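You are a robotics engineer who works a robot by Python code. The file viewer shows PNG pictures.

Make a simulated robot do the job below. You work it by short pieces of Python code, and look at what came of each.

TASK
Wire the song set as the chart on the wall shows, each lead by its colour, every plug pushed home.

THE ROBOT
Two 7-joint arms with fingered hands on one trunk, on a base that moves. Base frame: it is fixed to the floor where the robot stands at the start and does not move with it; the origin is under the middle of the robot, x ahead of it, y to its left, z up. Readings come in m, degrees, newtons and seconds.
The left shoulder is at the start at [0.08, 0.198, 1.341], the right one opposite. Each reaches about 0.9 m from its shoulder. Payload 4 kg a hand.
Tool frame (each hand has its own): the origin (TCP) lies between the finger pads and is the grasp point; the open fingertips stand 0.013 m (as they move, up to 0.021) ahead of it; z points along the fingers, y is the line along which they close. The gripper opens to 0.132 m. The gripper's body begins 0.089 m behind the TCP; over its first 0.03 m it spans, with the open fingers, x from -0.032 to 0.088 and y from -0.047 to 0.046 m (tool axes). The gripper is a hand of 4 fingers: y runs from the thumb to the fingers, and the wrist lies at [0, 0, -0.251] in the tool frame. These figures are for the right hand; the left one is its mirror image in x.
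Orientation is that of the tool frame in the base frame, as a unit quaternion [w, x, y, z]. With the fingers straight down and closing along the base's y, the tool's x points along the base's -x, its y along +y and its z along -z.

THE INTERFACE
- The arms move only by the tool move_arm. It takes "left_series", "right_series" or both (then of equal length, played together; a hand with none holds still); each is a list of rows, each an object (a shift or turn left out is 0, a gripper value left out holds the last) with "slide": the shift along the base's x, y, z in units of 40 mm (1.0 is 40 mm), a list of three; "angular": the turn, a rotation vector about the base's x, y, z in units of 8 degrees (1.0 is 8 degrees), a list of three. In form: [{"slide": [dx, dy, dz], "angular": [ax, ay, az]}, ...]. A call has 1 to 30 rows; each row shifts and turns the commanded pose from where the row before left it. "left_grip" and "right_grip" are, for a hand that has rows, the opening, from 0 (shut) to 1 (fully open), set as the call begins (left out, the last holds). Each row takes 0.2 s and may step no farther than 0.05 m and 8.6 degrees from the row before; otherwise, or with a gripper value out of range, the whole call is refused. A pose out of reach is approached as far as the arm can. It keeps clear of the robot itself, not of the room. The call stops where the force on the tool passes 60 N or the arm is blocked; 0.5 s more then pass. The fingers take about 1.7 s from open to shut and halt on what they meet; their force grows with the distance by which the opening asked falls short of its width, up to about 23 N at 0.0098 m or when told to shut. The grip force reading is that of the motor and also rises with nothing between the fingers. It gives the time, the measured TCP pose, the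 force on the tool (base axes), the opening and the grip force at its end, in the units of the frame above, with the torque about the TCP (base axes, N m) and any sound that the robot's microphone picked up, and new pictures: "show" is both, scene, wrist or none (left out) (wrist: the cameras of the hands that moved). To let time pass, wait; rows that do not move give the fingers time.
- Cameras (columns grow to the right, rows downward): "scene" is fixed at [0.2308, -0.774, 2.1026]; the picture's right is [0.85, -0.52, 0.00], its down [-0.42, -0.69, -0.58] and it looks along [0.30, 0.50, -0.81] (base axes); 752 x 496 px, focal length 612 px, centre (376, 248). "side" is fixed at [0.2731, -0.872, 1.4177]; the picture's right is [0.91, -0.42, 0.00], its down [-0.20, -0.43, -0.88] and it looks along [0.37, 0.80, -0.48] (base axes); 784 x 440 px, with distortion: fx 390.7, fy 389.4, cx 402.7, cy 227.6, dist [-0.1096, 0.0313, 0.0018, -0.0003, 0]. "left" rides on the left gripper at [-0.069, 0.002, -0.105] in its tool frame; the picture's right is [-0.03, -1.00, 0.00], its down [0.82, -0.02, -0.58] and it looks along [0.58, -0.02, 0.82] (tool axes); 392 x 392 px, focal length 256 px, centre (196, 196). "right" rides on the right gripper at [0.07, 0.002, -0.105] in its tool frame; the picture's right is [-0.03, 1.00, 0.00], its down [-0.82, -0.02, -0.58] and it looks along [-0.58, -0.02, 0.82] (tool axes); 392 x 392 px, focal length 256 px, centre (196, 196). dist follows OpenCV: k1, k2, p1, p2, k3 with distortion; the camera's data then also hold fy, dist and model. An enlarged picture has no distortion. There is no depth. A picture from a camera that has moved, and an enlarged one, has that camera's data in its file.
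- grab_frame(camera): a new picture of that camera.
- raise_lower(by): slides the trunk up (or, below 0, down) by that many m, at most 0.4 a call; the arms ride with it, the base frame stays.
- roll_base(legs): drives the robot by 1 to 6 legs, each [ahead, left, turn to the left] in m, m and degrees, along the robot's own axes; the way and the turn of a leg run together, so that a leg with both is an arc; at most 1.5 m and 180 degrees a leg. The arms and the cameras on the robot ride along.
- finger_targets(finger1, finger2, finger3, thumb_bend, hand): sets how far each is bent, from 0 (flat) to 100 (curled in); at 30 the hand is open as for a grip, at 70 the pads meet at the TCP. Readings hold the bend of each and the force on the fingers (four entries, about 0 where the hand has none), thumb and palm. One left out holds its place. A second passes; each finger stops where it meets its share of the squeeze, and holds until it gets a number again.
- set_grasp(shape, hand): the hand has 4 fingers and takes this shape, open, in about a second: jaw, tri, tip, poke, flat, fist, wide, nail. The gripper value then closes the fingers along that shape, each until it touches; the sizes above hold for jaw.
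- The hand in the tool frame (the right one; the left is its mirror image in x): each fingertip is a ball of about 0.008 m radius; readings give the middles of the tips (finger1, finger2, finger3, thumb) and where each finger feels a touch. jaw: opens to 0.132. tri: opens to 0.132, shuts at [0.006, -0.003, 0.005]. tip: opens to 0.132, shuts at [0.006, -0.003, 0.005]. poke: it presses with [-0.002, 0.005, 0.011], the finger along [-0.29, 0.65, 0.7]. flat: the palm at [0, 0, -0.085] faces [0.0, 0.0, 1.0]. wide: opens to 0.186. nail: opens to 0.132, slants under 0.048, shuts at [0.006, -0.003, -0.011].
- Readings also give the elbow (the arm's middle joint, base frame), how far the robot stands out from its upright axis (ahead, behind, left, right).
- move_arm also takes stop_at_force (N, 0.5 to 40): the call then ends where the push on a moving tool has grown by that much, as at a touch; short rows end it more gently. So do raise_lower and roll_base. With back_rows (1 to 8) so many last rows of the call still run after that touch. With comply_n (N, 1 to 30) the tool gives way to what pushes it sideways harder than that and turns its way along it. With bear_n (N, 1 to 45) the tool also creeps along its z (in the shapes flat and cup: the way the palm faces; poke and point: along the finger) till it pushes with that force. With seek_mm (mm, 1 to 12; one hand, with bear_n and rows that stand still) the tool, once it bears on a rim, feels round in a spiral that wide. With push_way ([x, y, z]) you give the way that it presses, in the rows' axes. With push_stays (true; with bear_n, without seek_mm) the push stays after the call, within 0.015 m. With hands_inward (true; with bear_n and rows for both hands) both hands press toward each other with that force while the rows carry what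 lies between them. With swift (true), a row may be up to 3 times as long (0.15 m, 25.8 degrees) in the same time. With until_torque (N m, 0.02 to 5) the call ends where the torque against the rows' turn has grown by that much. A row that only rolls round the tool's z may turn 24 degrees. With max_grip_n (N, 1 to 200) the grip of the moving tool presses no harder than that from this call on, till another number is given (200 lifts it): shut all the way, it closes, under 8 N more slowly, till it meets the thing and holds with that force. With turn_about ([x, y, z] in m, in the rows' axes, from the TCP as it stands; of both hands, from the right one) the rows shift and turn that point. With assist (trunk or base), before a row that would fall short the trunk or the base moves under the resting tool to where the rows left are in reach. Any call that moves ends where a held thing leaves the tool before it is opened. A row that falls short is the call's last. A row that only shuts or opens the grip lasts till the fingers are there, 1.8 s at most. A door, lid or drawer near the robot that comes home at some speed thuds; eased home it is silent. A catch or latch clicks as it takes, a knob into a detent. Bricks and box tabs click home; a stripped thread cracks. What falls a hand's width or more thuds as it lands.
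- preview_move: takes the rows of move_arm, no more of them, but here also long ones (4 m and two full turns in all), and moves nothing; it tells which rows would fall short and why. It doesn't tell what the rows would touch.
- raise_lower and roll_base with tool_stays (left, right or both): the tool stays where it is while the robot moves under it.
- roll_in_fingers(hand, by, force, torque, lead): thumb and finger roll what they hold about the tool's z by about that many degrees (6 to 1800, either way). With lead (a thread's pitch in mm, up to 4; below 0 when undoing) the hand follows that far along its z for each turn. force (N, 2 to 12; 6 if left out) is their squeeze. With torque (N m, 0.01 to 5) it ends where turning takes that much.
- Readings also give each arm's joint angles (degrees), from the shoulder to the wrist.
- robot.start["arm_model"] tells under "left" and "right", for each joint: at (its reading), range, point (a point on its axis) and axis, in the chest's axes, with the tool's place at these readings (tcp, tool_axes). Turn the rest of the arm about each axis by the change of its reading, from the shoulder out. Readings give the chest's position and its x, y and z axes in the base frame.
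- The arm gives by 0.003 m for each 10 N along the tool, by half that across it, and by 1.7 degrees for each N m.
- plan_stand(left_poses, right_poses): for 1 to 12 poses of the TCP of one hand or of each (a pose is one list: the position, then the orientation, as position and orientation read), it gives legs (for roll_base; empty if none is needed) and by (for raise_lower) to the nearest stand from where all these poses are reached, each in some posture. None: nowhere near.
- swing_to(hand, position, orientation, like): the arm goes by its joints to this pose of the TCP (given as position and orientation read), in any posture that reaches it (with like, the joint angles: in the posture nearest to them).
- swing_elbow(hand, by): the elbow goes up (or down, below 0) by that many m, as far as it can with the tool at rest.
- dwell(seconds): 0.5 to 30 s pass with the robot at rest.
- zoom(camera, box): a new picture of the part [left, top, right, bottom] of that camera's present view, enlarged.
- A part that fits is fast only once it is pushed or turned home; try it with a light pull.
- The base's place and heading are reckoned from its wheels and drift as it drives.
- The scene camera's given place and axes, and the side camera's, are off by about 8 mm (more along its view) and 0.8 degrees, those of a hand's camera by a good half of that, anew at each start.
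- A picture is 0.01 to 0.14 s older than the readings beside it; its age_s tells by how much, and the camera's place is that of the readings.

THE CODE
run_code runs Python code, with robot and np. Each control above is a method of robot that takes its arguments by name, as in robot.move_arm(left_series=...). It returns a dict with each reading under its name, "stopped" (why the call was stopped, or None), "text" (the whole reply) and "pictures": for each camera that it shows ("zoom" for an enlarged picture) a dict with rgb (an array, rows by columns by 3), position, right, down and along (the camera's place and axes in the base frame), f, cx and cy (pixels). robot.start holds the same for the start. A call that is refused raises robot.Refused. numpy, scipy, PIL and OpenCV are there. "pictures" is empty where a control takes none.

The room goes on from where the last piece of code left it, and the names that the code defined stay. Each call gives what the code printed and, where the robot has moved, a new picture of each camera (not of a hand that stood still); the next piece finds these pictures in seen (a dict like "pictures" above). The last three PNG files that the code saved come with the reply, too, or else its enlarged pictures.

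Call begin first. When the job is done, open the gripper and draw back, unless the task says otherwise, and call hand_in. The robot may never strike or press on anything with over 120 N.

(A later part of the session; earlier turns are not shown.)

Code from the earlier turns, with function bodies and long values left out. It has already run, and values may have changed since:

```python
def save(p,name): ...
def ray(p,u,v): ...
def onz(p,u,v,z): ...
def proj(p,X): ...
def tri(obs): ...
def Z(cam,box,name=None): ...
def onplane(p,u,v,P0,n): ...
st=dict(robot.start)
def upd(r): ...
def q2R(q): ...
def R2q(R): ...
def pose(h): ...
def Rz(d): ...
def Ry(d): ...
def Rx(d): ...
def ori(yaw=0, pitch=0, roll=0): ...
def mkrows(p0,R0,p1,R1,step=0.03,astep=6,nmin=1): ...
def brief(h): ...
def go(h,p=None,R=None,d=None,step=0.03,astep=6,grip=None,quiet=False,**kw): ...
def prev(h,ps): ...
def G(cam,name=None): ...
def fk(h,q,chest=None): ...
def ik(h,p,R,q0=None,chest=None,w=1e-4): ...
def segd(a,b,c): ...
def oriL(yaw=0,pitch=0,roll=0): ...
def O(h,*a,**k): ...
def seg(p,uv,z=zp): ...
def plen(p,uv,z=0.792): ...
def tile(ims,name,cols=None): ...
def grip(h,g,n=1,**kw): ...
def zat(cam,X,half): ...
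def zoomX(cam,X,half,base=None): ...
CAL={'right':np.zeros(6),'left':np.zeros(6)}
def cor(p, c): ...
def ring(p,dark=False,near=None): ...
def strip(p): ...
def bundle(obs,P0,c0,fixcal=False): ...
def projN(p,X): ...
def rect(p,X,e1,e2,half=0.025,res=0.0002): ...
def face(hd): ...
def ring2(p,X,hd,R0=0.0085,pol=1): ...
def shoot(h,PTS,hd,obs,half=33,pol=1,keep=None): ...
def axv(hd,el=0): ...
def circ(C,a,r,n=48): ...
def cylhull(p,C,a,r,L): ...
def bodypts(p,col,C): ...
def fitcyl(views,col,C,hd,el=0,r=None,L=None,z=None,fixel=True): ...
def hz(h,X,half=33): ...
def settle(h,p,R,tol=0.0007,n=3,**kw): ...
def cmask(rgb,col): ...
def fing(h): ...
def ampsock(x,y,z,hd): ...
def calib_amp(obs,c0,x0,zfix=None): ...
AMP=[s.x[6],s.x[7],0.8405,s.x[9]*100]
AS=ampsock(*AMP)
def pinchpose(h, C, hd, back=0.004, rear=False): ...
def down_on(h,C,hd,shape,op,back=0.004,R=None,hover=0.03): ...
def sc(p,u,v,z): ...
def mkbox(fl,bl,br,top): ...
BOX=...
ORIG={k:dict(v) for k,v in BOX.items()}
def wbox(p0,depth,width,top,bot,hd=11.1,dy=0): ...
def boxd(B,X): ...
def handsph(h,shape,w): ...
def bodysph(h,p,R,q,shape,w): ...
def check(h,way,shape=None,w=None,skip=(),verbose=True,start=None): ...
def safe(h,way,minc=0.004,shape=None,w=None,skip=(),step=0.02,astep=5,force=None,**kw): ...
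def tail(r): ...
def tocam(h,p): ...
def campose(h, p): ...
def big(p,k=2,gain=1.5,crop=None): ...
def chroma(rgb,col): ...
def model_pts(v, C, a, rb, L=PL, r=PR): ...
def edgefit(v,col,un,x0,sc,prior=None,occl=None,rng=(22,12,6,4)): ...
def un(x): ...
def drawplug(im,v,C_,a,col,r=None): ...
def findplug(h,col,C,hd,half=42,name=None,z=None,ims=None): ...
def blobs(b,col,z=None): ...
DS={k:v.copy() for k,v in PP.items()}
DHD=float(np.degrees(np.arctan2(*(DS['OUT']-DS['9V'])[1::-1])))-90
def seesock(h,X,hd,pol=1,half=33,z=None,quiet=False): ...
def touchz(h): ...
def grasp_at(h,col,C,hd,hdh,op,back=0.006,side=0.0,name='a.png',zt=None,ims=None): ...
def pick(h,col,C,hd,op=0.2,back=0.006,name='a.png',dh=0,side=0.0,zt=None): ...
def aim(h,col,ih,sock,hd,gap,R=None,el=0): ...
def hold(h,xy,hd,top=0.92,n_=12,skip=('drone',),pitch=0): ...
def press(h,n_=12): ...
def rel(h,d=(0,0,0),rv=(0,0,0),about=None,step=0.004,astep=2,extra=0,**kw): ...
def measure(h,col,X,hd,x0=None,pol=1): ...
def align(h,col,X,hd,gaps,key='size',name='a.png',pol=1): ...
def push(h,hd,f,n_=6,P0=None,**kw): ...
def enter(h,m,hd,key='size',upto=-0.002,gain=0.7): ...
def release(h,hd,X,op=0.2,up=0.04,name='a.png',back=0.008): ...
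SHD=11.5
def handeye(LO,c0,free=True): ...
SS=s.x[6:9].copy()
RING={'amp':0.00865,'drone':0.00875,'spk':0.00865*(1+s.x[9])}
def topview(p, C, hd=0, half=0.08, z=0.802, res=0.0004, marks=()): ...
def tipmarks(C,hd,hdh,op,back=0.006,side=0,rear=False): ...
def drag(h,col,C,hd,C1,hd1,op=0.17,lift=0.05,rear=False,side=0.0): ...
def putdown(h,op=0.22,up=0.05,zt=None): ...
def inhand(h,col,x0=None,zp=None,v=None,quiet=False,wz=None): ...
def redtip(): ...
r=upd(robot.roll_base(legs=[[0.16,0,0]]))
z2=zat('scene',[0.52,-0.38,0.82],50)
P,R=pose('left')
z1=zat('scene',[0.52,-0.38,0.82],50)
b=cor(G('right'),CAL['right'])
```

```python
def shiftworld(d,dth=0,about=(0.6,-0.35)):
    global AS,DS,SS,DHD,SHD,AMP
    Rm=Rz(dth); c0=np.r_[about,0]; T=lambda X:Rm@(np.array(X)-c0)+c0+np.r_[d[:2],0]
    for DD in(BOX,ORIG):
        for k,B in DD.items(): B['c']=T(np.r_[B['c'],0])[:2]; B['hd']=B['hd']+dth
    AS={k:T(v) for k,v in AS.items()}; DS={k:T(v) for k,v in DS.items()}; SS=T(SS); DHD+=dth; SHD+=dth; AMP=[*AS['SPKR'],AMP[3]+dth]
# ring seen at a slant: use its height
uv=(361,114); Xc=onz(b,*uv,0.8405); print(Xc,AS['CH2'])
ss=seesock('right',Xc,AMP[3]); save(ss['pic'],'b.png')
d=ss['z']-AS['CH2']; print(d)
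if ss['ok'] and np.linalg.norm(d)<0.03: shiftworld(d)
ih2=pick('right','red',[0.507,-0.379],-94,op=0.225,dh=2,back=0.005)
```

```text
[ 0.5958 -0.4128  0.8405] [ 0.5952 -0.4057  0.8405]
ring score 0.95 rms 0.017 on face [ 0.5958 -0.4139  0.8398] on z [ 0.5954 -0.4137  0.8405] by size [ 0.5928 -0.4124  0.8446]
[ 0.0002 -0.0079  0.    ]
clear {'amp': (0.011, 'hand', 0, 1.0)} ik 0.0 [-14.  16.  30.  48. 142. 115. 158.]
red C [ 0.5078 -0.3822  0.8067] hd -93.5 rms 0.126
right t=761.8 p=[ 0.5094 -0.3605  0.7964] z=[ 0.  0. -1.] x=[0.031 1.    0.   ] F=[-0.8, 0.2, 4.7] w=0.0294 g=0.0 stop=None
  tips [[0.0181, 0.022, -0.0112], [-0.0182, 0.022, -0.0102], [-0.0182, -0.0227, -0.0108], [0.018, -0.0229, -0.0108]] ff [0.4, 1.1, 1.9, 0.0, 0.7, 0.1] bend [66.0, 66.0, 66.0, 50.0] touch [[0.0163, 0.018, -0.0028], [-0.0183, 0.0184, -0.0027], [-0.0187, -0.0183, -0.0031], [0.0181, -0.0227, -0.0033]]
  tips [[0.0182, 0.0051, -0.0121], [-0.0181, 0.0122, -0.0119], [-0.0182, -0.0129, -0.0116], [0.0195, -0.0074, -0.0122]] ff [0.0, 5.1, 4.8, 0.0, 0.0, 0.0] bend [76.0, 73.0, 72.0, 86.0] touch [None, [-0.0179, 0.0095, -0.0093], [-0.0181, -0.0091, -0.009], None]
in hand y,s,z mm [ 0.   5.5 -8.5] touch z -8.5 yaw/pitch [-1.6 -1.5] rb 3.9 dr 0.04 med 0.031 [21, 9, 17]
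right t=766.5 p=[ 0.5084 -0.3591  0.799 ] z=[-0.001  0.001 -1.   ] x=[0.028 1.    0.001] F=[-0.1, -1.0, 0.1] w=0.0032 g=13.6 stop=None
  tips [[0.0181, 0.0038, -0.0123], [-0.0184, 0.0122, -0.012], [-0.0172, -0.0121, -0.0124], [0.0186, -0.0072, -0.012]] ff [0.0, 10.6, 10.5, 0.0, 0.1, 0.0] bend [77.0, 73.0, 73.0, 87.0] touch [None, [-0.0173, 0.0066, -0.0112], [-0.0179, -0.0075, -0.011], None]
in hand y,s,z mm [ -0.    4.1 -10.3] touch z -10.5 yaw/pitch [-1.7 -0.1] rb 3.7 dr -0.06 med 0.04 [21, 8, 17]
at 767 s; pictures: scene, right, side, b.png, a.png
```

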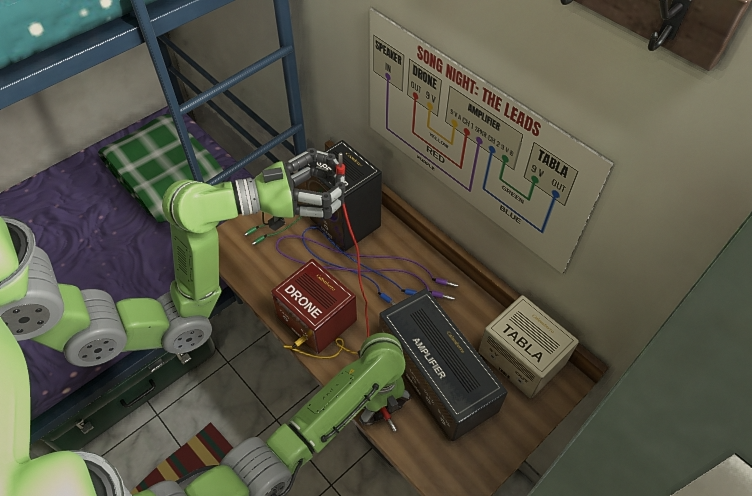

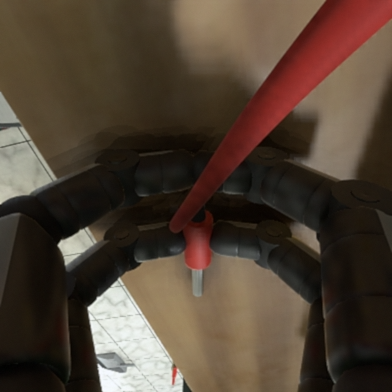

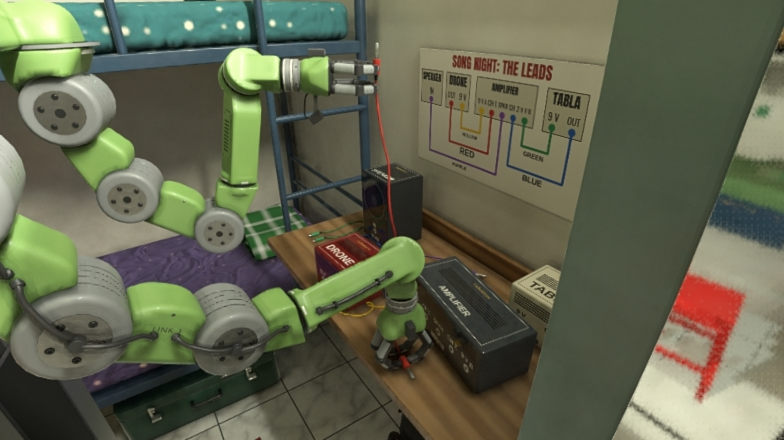

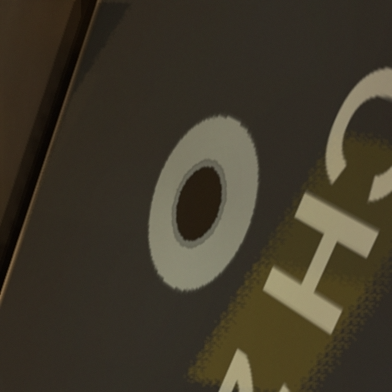

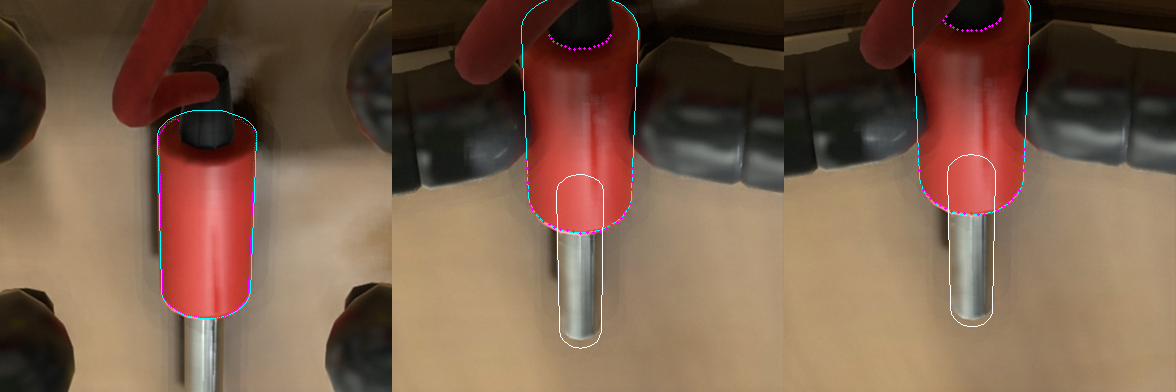

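```python
print(st['left_joint angles'],st['right_joint angles'])
ok=safe('left',[([0.53,-0.14,1.27],oriL(-14,70)),([0.45,-0.08,1.15],oriL(-5,45))],step=0.012,astep=3)
p1,R1=aim('right','red',ih2,AS['CH1'],AMP[3],0.025,R=ori(AMP[3]))
ok=ok and safe('right',[([0.50,-0.362,0.84],ori(-88)),([0.49,-0.35,0.845],ori(-40)),(p1,R1)],step=0.012,skip=('table',))
fing('right'); fing('left')
```

```text
[-1.5, 17.9, 23.6, 126.7, 163.7, 98.2, 57.0] [-14.0, 17.1, 27.0, 50.6, 141.3, 116.2, 156.3]
clear {} ik 0.0 [  5. -10.  52. 118. 121. 155.  21.]
left t=772.3 p=[ 0.4498 -0.0808  1.1504] z=[ 0.699 -0.065 -0.712] x=[ 0.709 -0.064  0.702] F=[0.0, 0.6, 0.1] w=0.0018 g=14.2 stop=None err 0.9 mm 0.5 deg
clear {'amp': (0.023, 'hand', 0, 0.5)} ik 0.0 [-20.  19.  33.  44. 141. 117.  70.]
right t=778.4 p=[ 0.5056 -0.3017  0.8318] z=[-0.002 -0.    -1.   ] x=[-1.    -0.012  0.002] F=[0.3, -0.3, -0.6] w=0.0024 g=13.7 stop=None err 1.9 mm 0.1 deg
  tips [[0.0186, 0.0027, -0.0129], [-0.0184, 0.0122, -0.012], [-0.0172, -0.0121, -0.0124], [0.0186, -0.0072, -0.012]] ff [0.1, 11.0, 11.0, 0.0, 0.0, 0.1] bend [77.0, 73.0, 73.0, 86.0] touch [None, [-0.0178, 0.0077, -0.0109], [-0.0171, -0.0069, -0.0109], None]
  tips [[-0.0178, 0.0046, -0.0112], [0.0182, 0.0119, -0.0118], [0.0185, -0.0112, -0.0109], [-0.019, -0.0089, -0.0091]] ff [0.0, 11.3, 11.9, 0.1, 0.0, 0.1] bend [76.0, 73.0, 73.0, 60.0] touch [None, [0.0178, 0.0075, -0.0091], [0.0188, -0.0067, -0.009], None]
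at 778 s; pictures: scene, right, left, side
```

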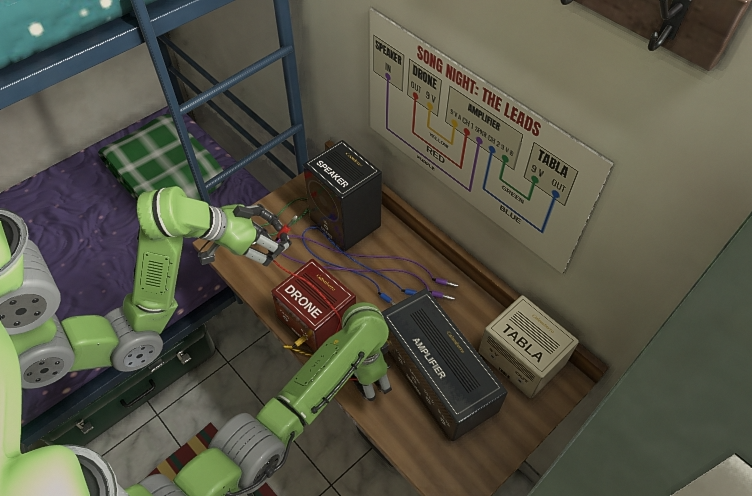

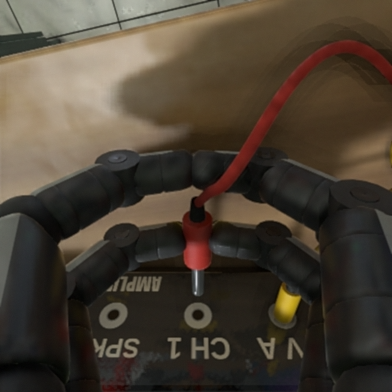

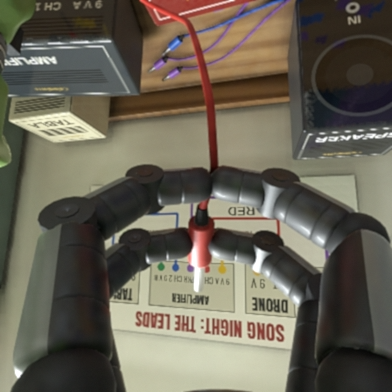

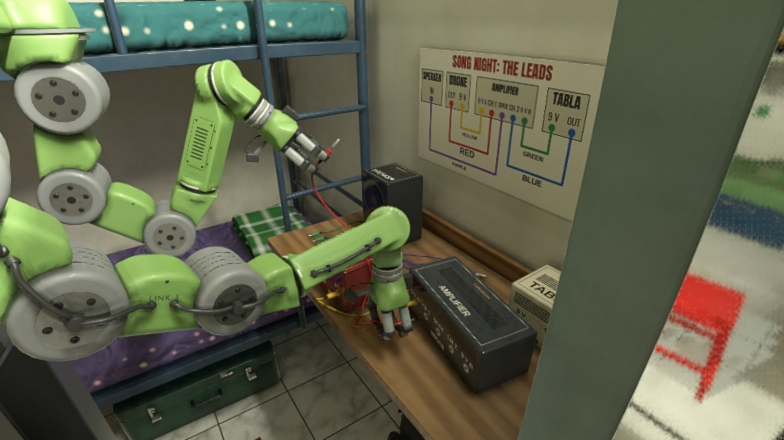

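```python
_inh=inhand
def inhand(h,col,x0=None,zp=None,v=None,quiet=False):
    if v is None:
        cu,cv_=(198,252) if h=='right' else (201,256)
        v=cor(Z(h,[cu-50,cv_-50,cu+50,cv_+50]),CAL[h])
    return _inh(h,col,x0=x0,zp=zp,v=v,quiet=quiet)
R0=RING['amp']
m=align('right','red',AS['CH1'],AMP[3],[0.018,0.016])
```

```text
in hand y,s,z mm [ -0.2   4.1 -10.2] touch z -10.3 yaw/pitch [-1.4 -0. ] rb 3.9 dr 0.06 med 0.028 [21, 8, 17]
ok True gap,left,up mm: size [21.2  0.   1.2] z [26.1  0.  -1.7] | yaw err -0.3 elev -0.2 sock [ 0.5929 -0.3038  0.8434]
in hand y,s,z mm [ -0.2   4.  -10.3] touch z -10.8 yaw/pitch [-1.5 -0.2] rb 3.9 dr 0.05 med 0.039 [21, 8, 17]
ok True gap,left,up mm: size [18.1  0.6  0. ] z [17.9  0.6  0.2] | yaw err -0.2 elev -0.0 sock [ 0.5934 -0.3035  0.8432]
in hand y,s,z mm [ -0.2   4.4 -10. ] touch z -10.6 yaw/pitch [-1.4 -0.5] rb 3.9 dr 0.07 med 0.041 [21, 9, 17]
ok True gap,left,up mm: size [16.5 -0.2  0.5] z [17.1 -0.2  0.1] | yaw err 0.3 elev 0.2 sock [ 0.594  -0.3035  0.8436]
at 780 s; pictures: scene, right, side, a.png
```

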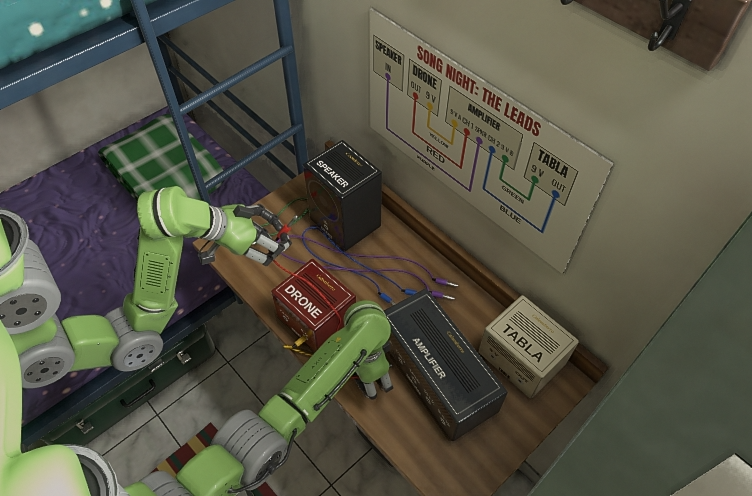

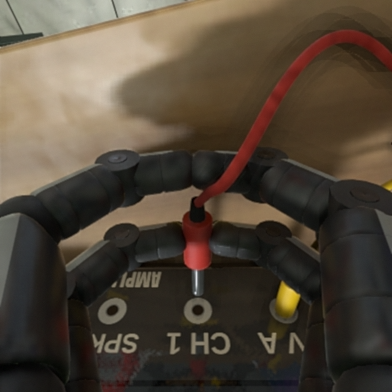

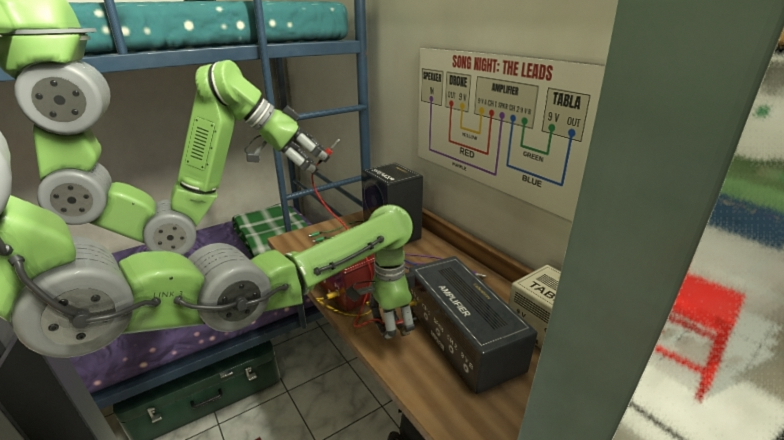

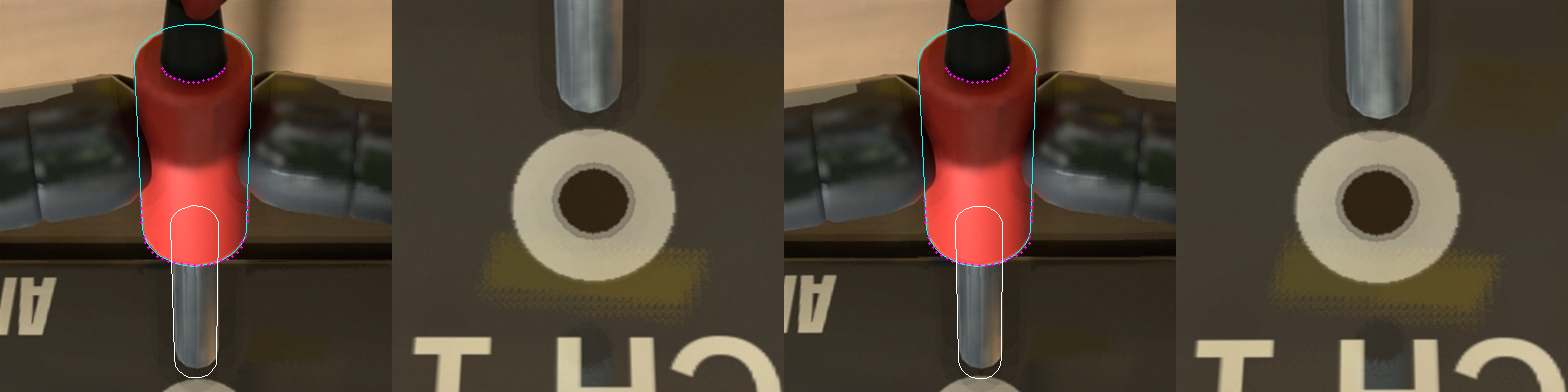

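```python
m['e']['size'][2]-=0.0012
P0=enter('right',m,AMP[3],upto=-0.008); ih=inhand('right','red'); print('axis',pose('right')[1]@ih['a'])
tile([ih['im'],big(hz('right',m['S']['size'],33),1)],'a.png')
```

```text
entered mm [ 7.6  0.2 -0.1] [-0.1, 0.3, -0.5] None
  | stops so far: 2
in hand y,s,z mm [ -0.2   3.4 -10.8] touch z -11.1 yaw/pitch [-1.7  2. ] rb 3.9 dr 0.07 med 0.04 [21, 8, 17]
axis [ 0.9989 -0.025  -0.0391]
at 784 s; pictures: scene, right, side, a.png
```

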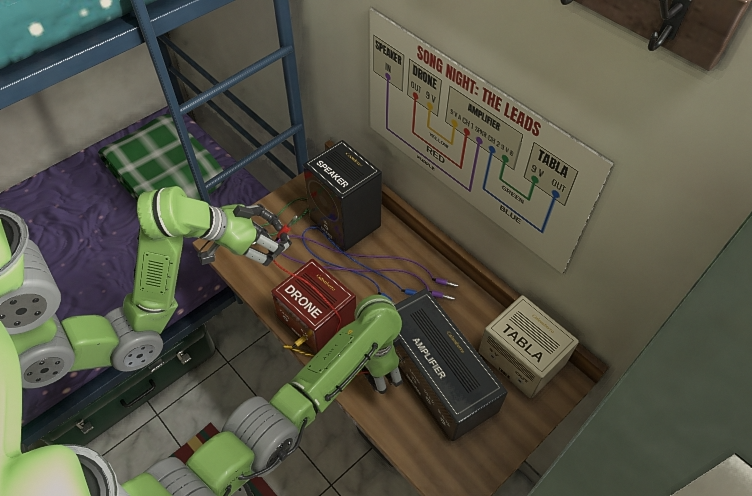

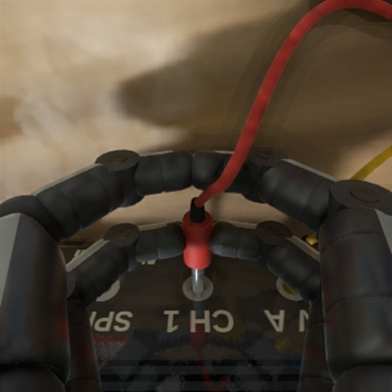

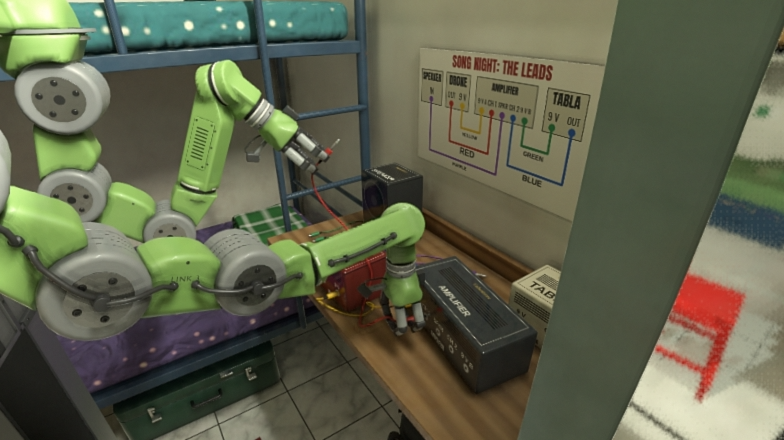

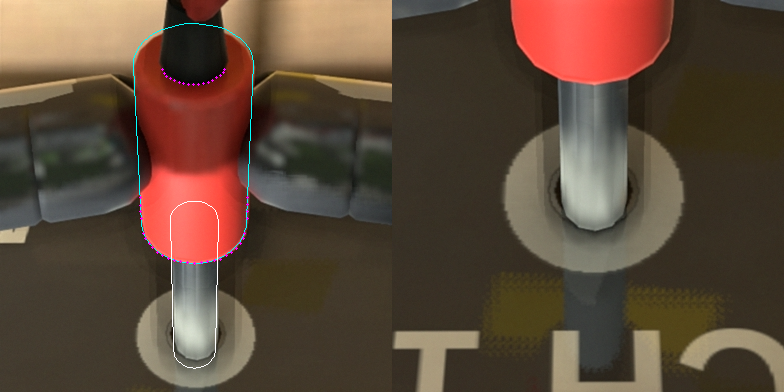

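```python
print(pose('right'),pose('left'),P0,AMP)
```

```text
(array([ 0.5357, -0.3018,  0.832 ]), array([[-1.   , -0.004, -0.004],
       [-0.004,  1.   , -0.002],
       [ 0.004, -0.002, -1.   ]])) (array([ 0.45  , -0.0809,  1.1506]), array([[ 0.7107, -0.0923,  0.6974],
       [-0.0667, -0.9957, -0.0639],
       [ 0.7003, -0.0011, -0.7138]])) [ 0.5281 -0.3018  0.8321] [np.float64(0.5962147648878466), np.float64(-0.3586828682889289), np.float64(0.8405), np.float64(-0.86728241694577)]
at 784 s; pictures: none, as the robot has not moved
```

```python
hd=AMP[3]
rel('right',[0,0,-0.0012],step=0.001,stop_at_force=4)
sn=push('right',hd,4,8,P0)
i=inhand('right','red'); ims=[i['im']]
tile(ims,'a.png')
```

```text
push 4 travel mm [15.4  1.5 -1.2] F mean [-0.5  0.1 -0.7] now -1.6 None   | stops so far: 2
in hand y,s,z mm [-0.2  4.2 -9.7] touch z -10.1 yaw/pitch [-1.8  0.8] rb 3.9 dr 0.15 med 0.047 [21, 9, 17]
at 786 s; pictures: scene, right, side, a.png
```

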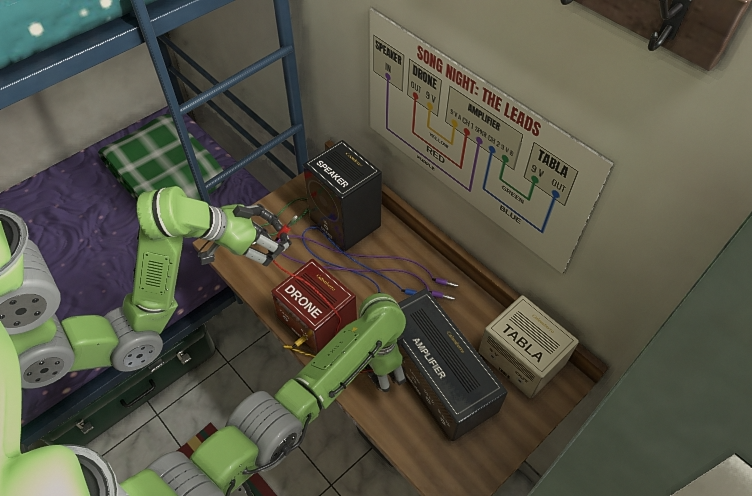

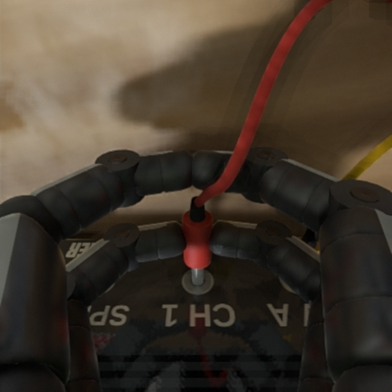

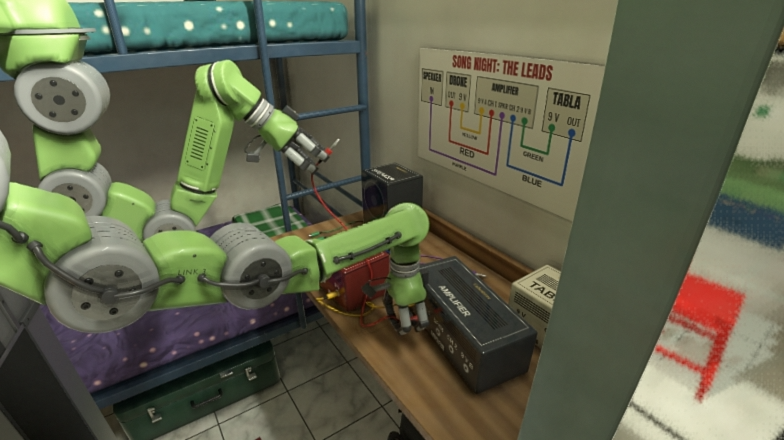

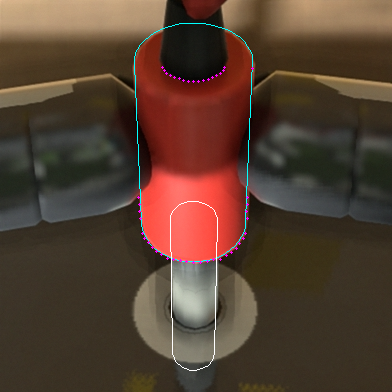

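```python
for f in (4,5,9,11):
    sn=push('right',hd,f,8,P0)
    if sn: break
i=inhand('right','red'); tile([i['im']],'a.png')
```

```text
push 4 travel mm [15.8  1.  -1.3] F mean [-3.6 -0.2 -0.5] now -3.9 None   | stops so far: 2
push 5 travel mm [18.   1.2  0.1] F mean [-4.3 -0.  -1.1] now -5.0 None   | stops so far: 2
push 9 travel mm [22.7  0.4 -1.2] F mean [-5.3 -0.1 -1.2] now -5.8 None   | stops so far: 2
push 11 travel mm [27.6  2.1 -2.2] F mean [-8.5 -0.1 -0.2] now -9.6 None   | stops so far: 2
in hand y,s,z mm [-0.4  2.  -9.7] touch z -10.8 yaw/pitch [-2.1 -0.7] rb 3.9 dr 0.05 med 0.051 [21, 9, 17]
at 794 s; pictures: scene, right, side, a.png
```

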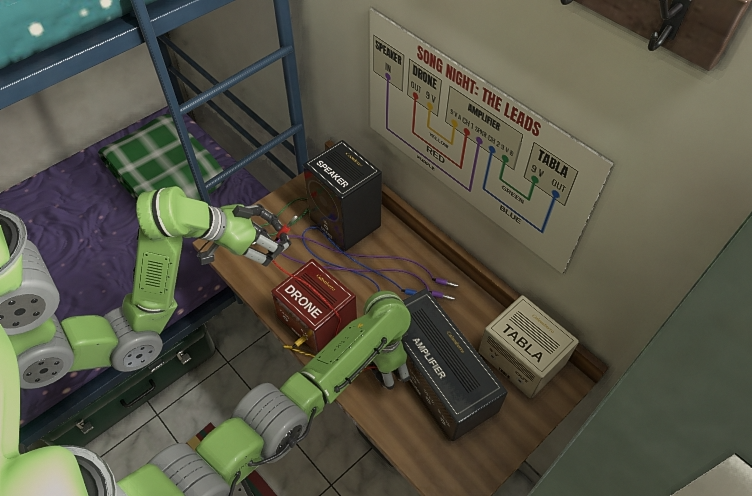

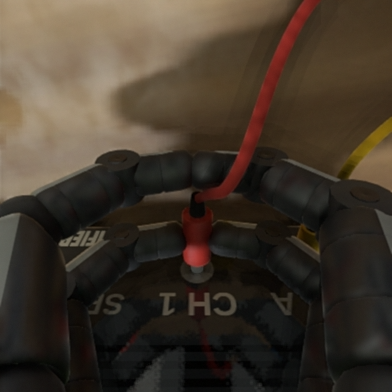

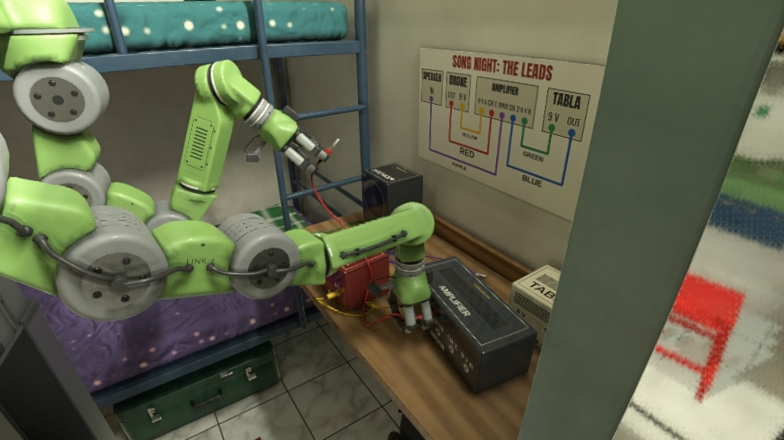

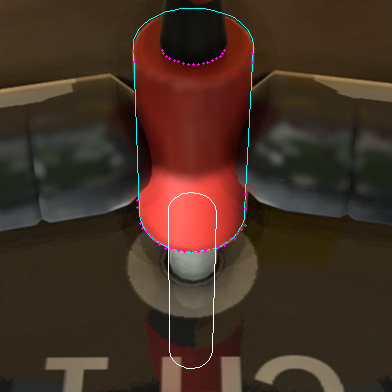

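```python
for f in (12,13):
    sn=push('right',hd,f,8,P0)
    if sn: break
i=inhand('right','red'); tile([i['im']],'a.png'); fing('right')
```

```text
push 12 travel mm [30.7  1.2 -1.9] F mean [-9.9 -0.5  0.2] now -9.7 None   | stops so far: 2
push 13 travel mm [33.2  1.7 -1.1] F mean [-10.9  -0.5   1.5] now -11.7 None   | stops so far: 2
code48:12: RuntimeWarning: invalid value encountered in arccos
  o=v['position']; w=o-C; w=w-a*(w@a); d=np.linalg.norm(w); e1=w/d; e2=np.cross(a,e1); ph=np.arccos(r/d)
numpy/_core/fromnumeric.py:3860: RuntimeWarning: Mean of empty slice.
  return _methods._mean(a, axis=axis, dtype=dtype,
numpy/_core/_methods.py:144: RuntimeWarning: invalid value encountered in scalar divide
  ret = ret.dtype.type(ret / rcount)
in hand y,s,z mm [-135.3  454.8  -10.6] touch z -10.6 yaw/pitch [0. 0.] rb 3.8 dr -0.0 med nan [0, 0, 0]
  tips [[0.0174, 0.0044, -0.0125], [-0.0181, 0.0113, -0.0122], [-0.0172, -0.0121, -0.0124], [0.0184, -0.0065, -0.0105]] ff [0.0, 11.4, 11.8, 0.1, 0.0, 0.1] bend [77.0, 73.0, 73.0, 86.0] touch [None, [-0.018, 0.0062, -0.0112], [-0.0189, -0.0072, -0.0112], None]
at 797 s; pictures: scene, right, side, a.png
```

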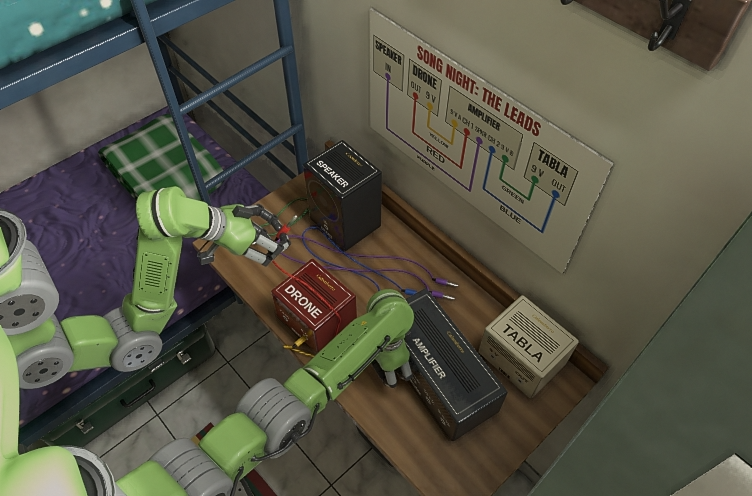

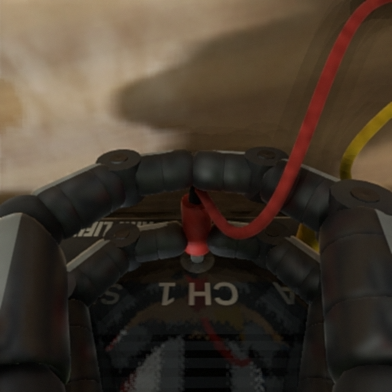

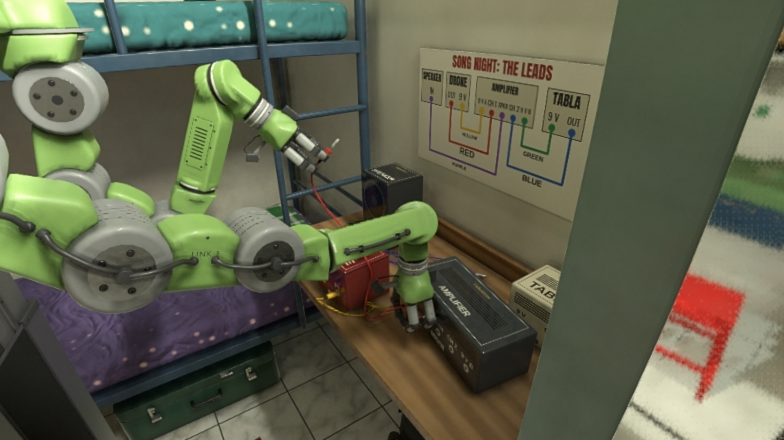

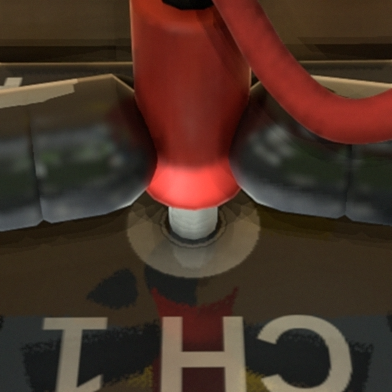

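```python
push('right',hd,1,6,P0)
grip('right',0.2,n=3,max_grip_n=200)
r=rel('right',-axv(hd)*0.012,step=0.003,stop_at_force=4); print(brief('right'))
i=inhand('right','red'); tile([i['im'],G('right')],'a.png'); fing('right')
```

```text
push 1 travel mm [33.3  1.3 -0.7] F mean [-2.7  0.1  0.1] now -0.4 None   | stops so far: 2
right t=801.7 p=[ 0.5493 -0.3018  0.8309] z=[-0.004 -0.002 -1.   ] x=[-1.    -0.004  0.004] F=[0.1, 0.5, -0.9] w=0.0262 g=0.0 stop=None
in hand y,s,z mm [-0.2  9.1 -8.5] touch z -9.4 yaw/pitch [-1.3  0.3] rb 3.6 dr 0.09 med 0.065 [21, 40, 17]
  tips [[0.0176, 0.0212, -0.0107], [-0.0175, 0.0226, -0.0102], [-0.018, -0.022, -0.0101], [0.0187, -0.0204, -0.0105]] ff [0.0, 0.0, 0.0, 0.0, 0.0, 0.0] bend [67.0, 67.0, 67.0, 52.0] touch [None, [-0.0186, 0.0062, -0.0096], [-0.0191, -0.0073, -0.0104], None]
at 802 s; pictures: scene, right, side, a.png
```

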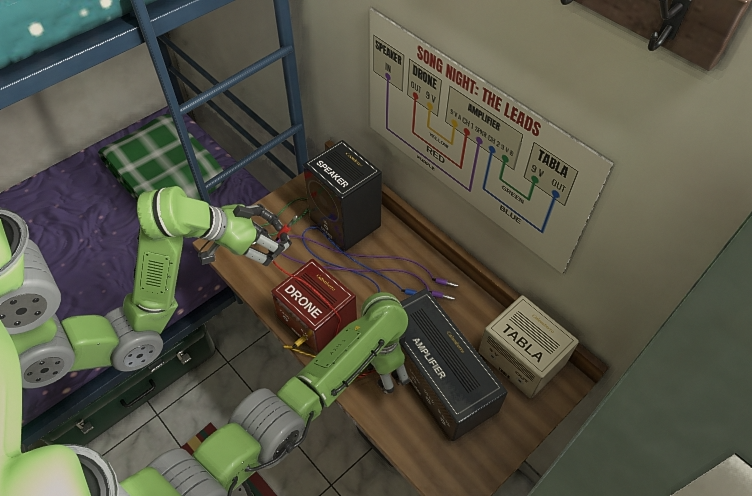

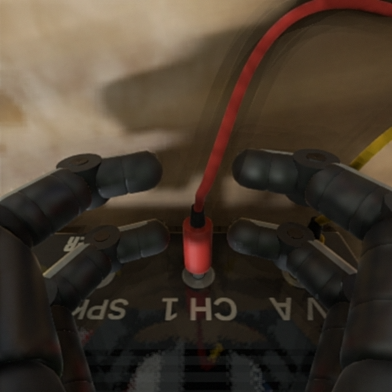

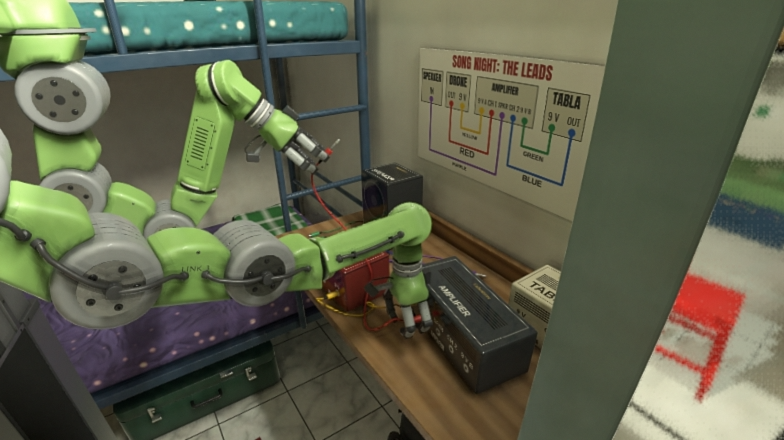

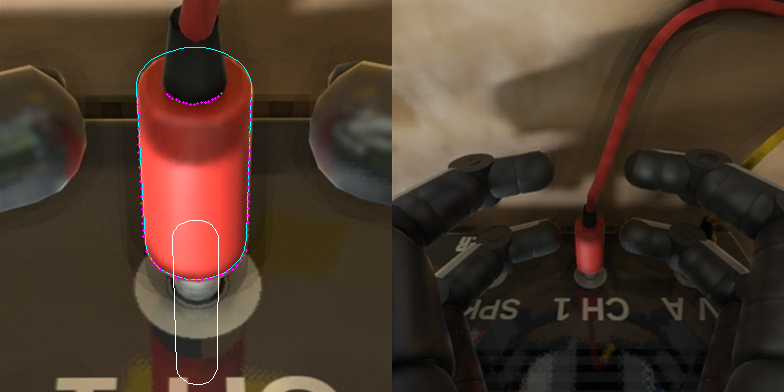

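```python
rel('right',np.array([0,0,-0.0012])+axv(hd)*0.001,step=0.002)
grip('right',0,n=10,max_grip_n=20); fing('right'); print(brief('right'))
P1=pose('right')[0]
for f in (8,12,14):
    sn=push('right',hd,f,8,P1)
    if sn: break
i=inhand('right','red'); tile([i['im']],'a.png'); fing('right')
```

```text
tips [[0.0184, 0.0036, -0.0121], [-0.0179, 0.0127, -0.0122], [-0.0183, -0.011, -0.0124], [0.019, -0.0068, -0.0125]] ff [0.1, 16.0, 16.0, 0.0, 0.0, 0.0] bend [77.0, 73.0, 73.0, 87.0] touch [None, [-0.0183, 0.0063, -0.0109], [-0.0181, -0.0072, -0.0113], None]
right t=805.5 p=[ 0.5486 -0.3025  0.83  ] z=[-0.004 -0.002 -1.   ] x=[-1.    -0.004  0.004] F=[-0.4, 0.1, -1.5] w=0.002 g=19.8 stop=None
push 8 travel mm [ 1.4  0.8 -0.4] F mean [-7.2 -0.3 -0.2] now -8.2 None   | stops so far: 2
push 12 travel mm [ 6.9  0.9 -0.3] F mean [-9.  -0.4 -0. ] now -9.2 None   | stops so far: 2
push 14 travel mm [11.3  1.6 -2.1] F mean [-10.5  -0.5   0.3] now -14.0 None   | heard: snap | stops so far: 2
in hand y,s,z mm [  0.2   6.2 -10.9] touch z -10.5 yaw/pitch [-1.4 -0.3] rb 3.9 dr -0.21 med 0.056 [21, 12, 17]
  tips [[0.0184, 0.0036, -0.0121], [-0.0179, 0.0127, -0.0122], [-0.0183, -0.011, -0.0124], [0.0183, -0.0058, -0.0114]] ff [0.0, 16.2, 17.3, 0.1, 0.0, 0.0] bend [77.0, 73.0, 73.0, 87.0] touch [None, [-0.0178, 0.0057, -0.0115], [-0.0188, -0.0072, -0.0106], None]
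at 811 s; pictures: scene, right, side, a.png
```

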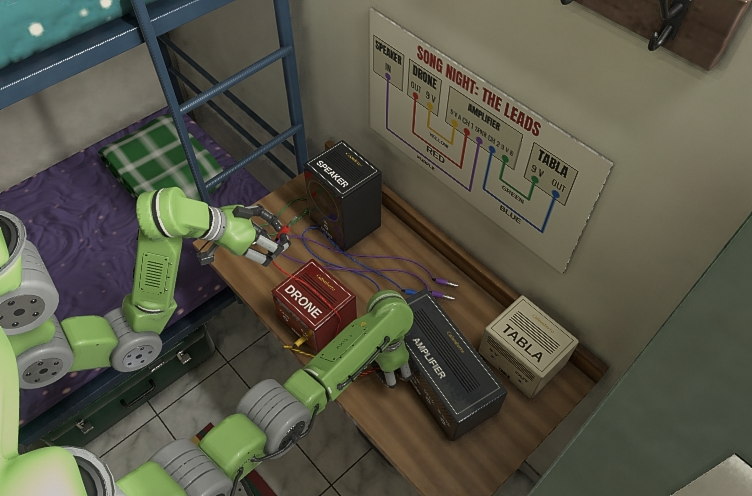

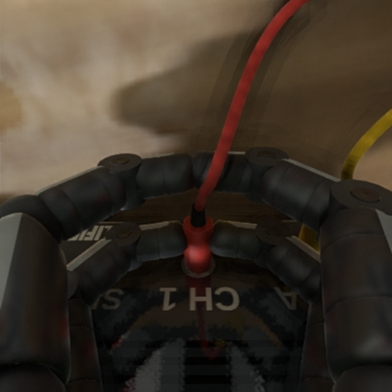

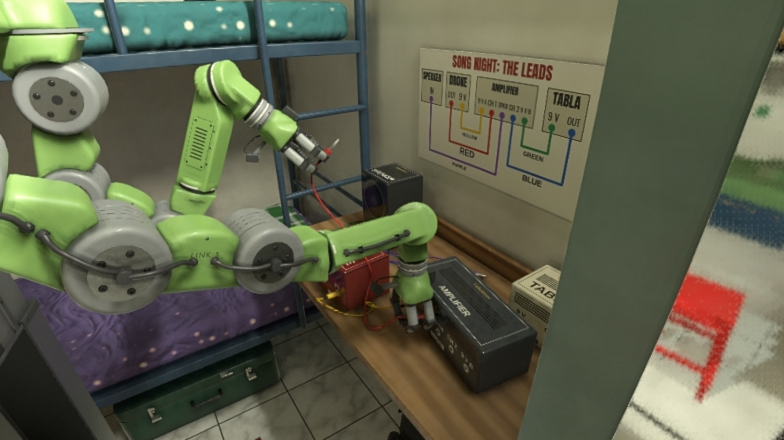

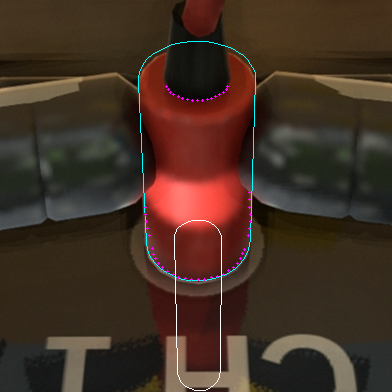

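```python
z=release('right',hd,AS['CH1'],op=0.19,up=0.04)
```

```text
push 1 travel mm [0. 0. 0.] F mean [-4.7 -0.6 -0.6] now -1.3 None   | stops so far: 2
pull [2.29, -0.16, -2.01] moved mm -0.3   | stops so far: 2
right t=817.3 p=[ 0.55   -0.3032  0.8709] z=[-0.004 -0.002 -1.   ] x=[-1.    -0.002  0.004] F=[1.0, 1.0, -0.2] w=0.0247 g=0.0 stop=None
at 817 s; pictures: scene, right, side, a.png
```

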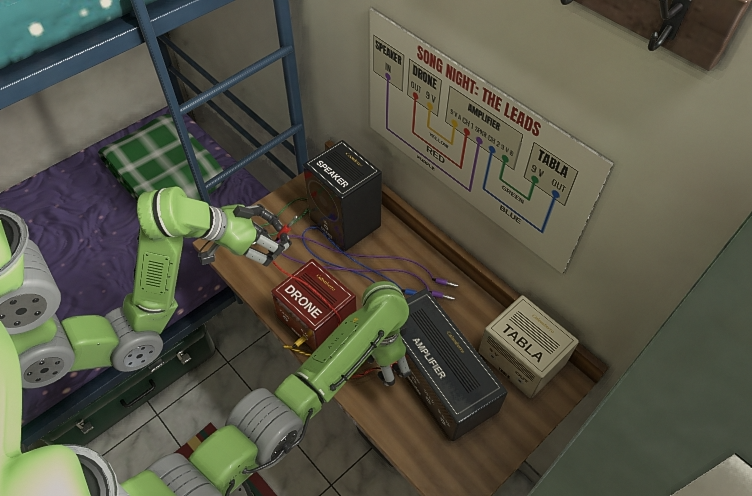

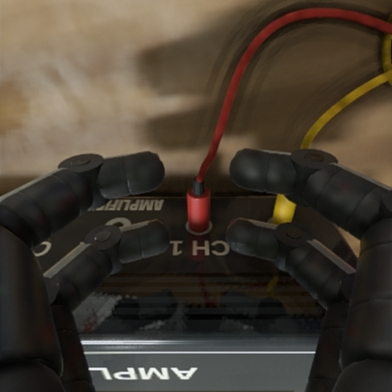

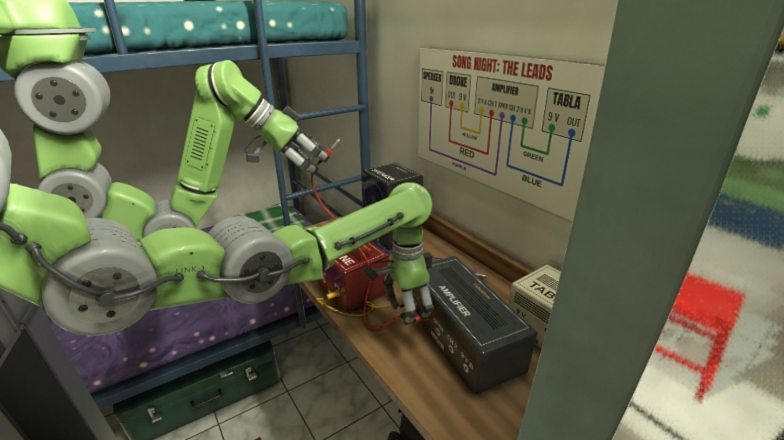

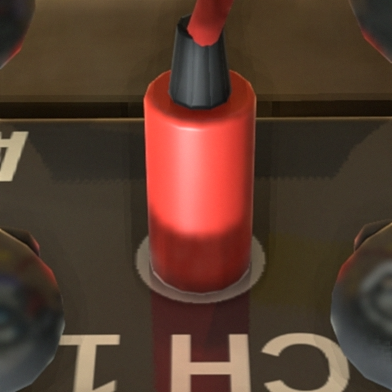

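```python
go('right',d=[0,-0.03,0.05],step=0.015,stop_at_force=4)
go('right',d=[-0.02,-0.05,0.1],step=0.02,stop_at_force=4)
a=Z('scene',[220,200,440,420]); b=Z('side',[280,140,460,360]); tile([big(a,1),big(b,1)],'a.png')
print(st['base'] if 'base' in st else [k for k in st.keys()])
print(DS,DHD,BOX['drone'],BOX['amp'])
```

```text
right t=820.1 p=[ 0.5491 -0.3326  0.9218] z=[-0.004 -0.002 -1.   ] x=[-1.    -0.002  0.004] F=[0.4, 0.2, 0.2] w=0.0247 g=0.0 stop=None err 1.4 mm 0.0 deg
right t=825.2 p=[ 0.531  -0.3812  1.0224] z=[-0.004 -0.002 -1.   ] x=[-1.    -0.002  0.004] F=[-0.8, 0.5, 0.2] w=0.0247 g=0.0 stop=None err 2.4 mm 0.0 deg
['stopped', 'text', 'time', 'left_position', 'left_orientation', 'left_ft_force', 'left_ft_torque', 'left_width', 'left_grasp_force', 'left_shape', 'left_bend', 'left_finger forces', 'left_fingertips', 'left_joint angles', 'left_elbow', 'right_position', 'right_orientation', 'right_ft_force', 'right_ft_torque', 'right_width', 'right_grasp_force', 'right_shape', 'right_bend', 'right_finger forces', 'right_fingertips', 'right_joint angles', 'right_elbow', 'trunk travel left (down, up)', 'robot x, y, heading', 'stands out', 'chest position', 'chest axes', 'pictures', 'arm_model', 'right hand out of reach, approached as far as the arm can', "right joints allow a turn about the tool's z of", "left joints allow a turn about the tool's z of", 'left_mean force', 'right_mean force', 'right_touch', 'stopped in row 13 (right hand)', 'stopped in row 12 (right hand)', 'stopped in row 14 (right hand)', 'the right tool went since the first touch', 'heard', 'left_still pressing with', 'left_touch', 'the right upper arm leant on something, up to 17 N', 'stops so far', 'stopped in row 1 (right hand)', 'stopped in row 2 (right hand)', 'left hand out of reach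, approached as far as the arm can', 'stopped in row 3 (right hand)']
{'9V': array([ 0.44  , -0.1412,  0.8437]), 'OUT': array([ 0.4239, -0.0745,  0.844 ])} 13.63401149895735 {'c': array([ 0.4985, -0.092 ]), 'hd': np.float64(13.21733053999479), 'd': np.float64(0.12912736385283002), 'w': np.float64(0.14960106777004242), 'top': 0.921, 'bot': 0.8} {'c': array([ 0.6612, -0.3599]), 'hd': -0.9, 'd': 0.13, 'w': 0.302, 'top': 0.921, 'bot': 0.8}
at 825 s; pictures: scene, right, side, a.png
```

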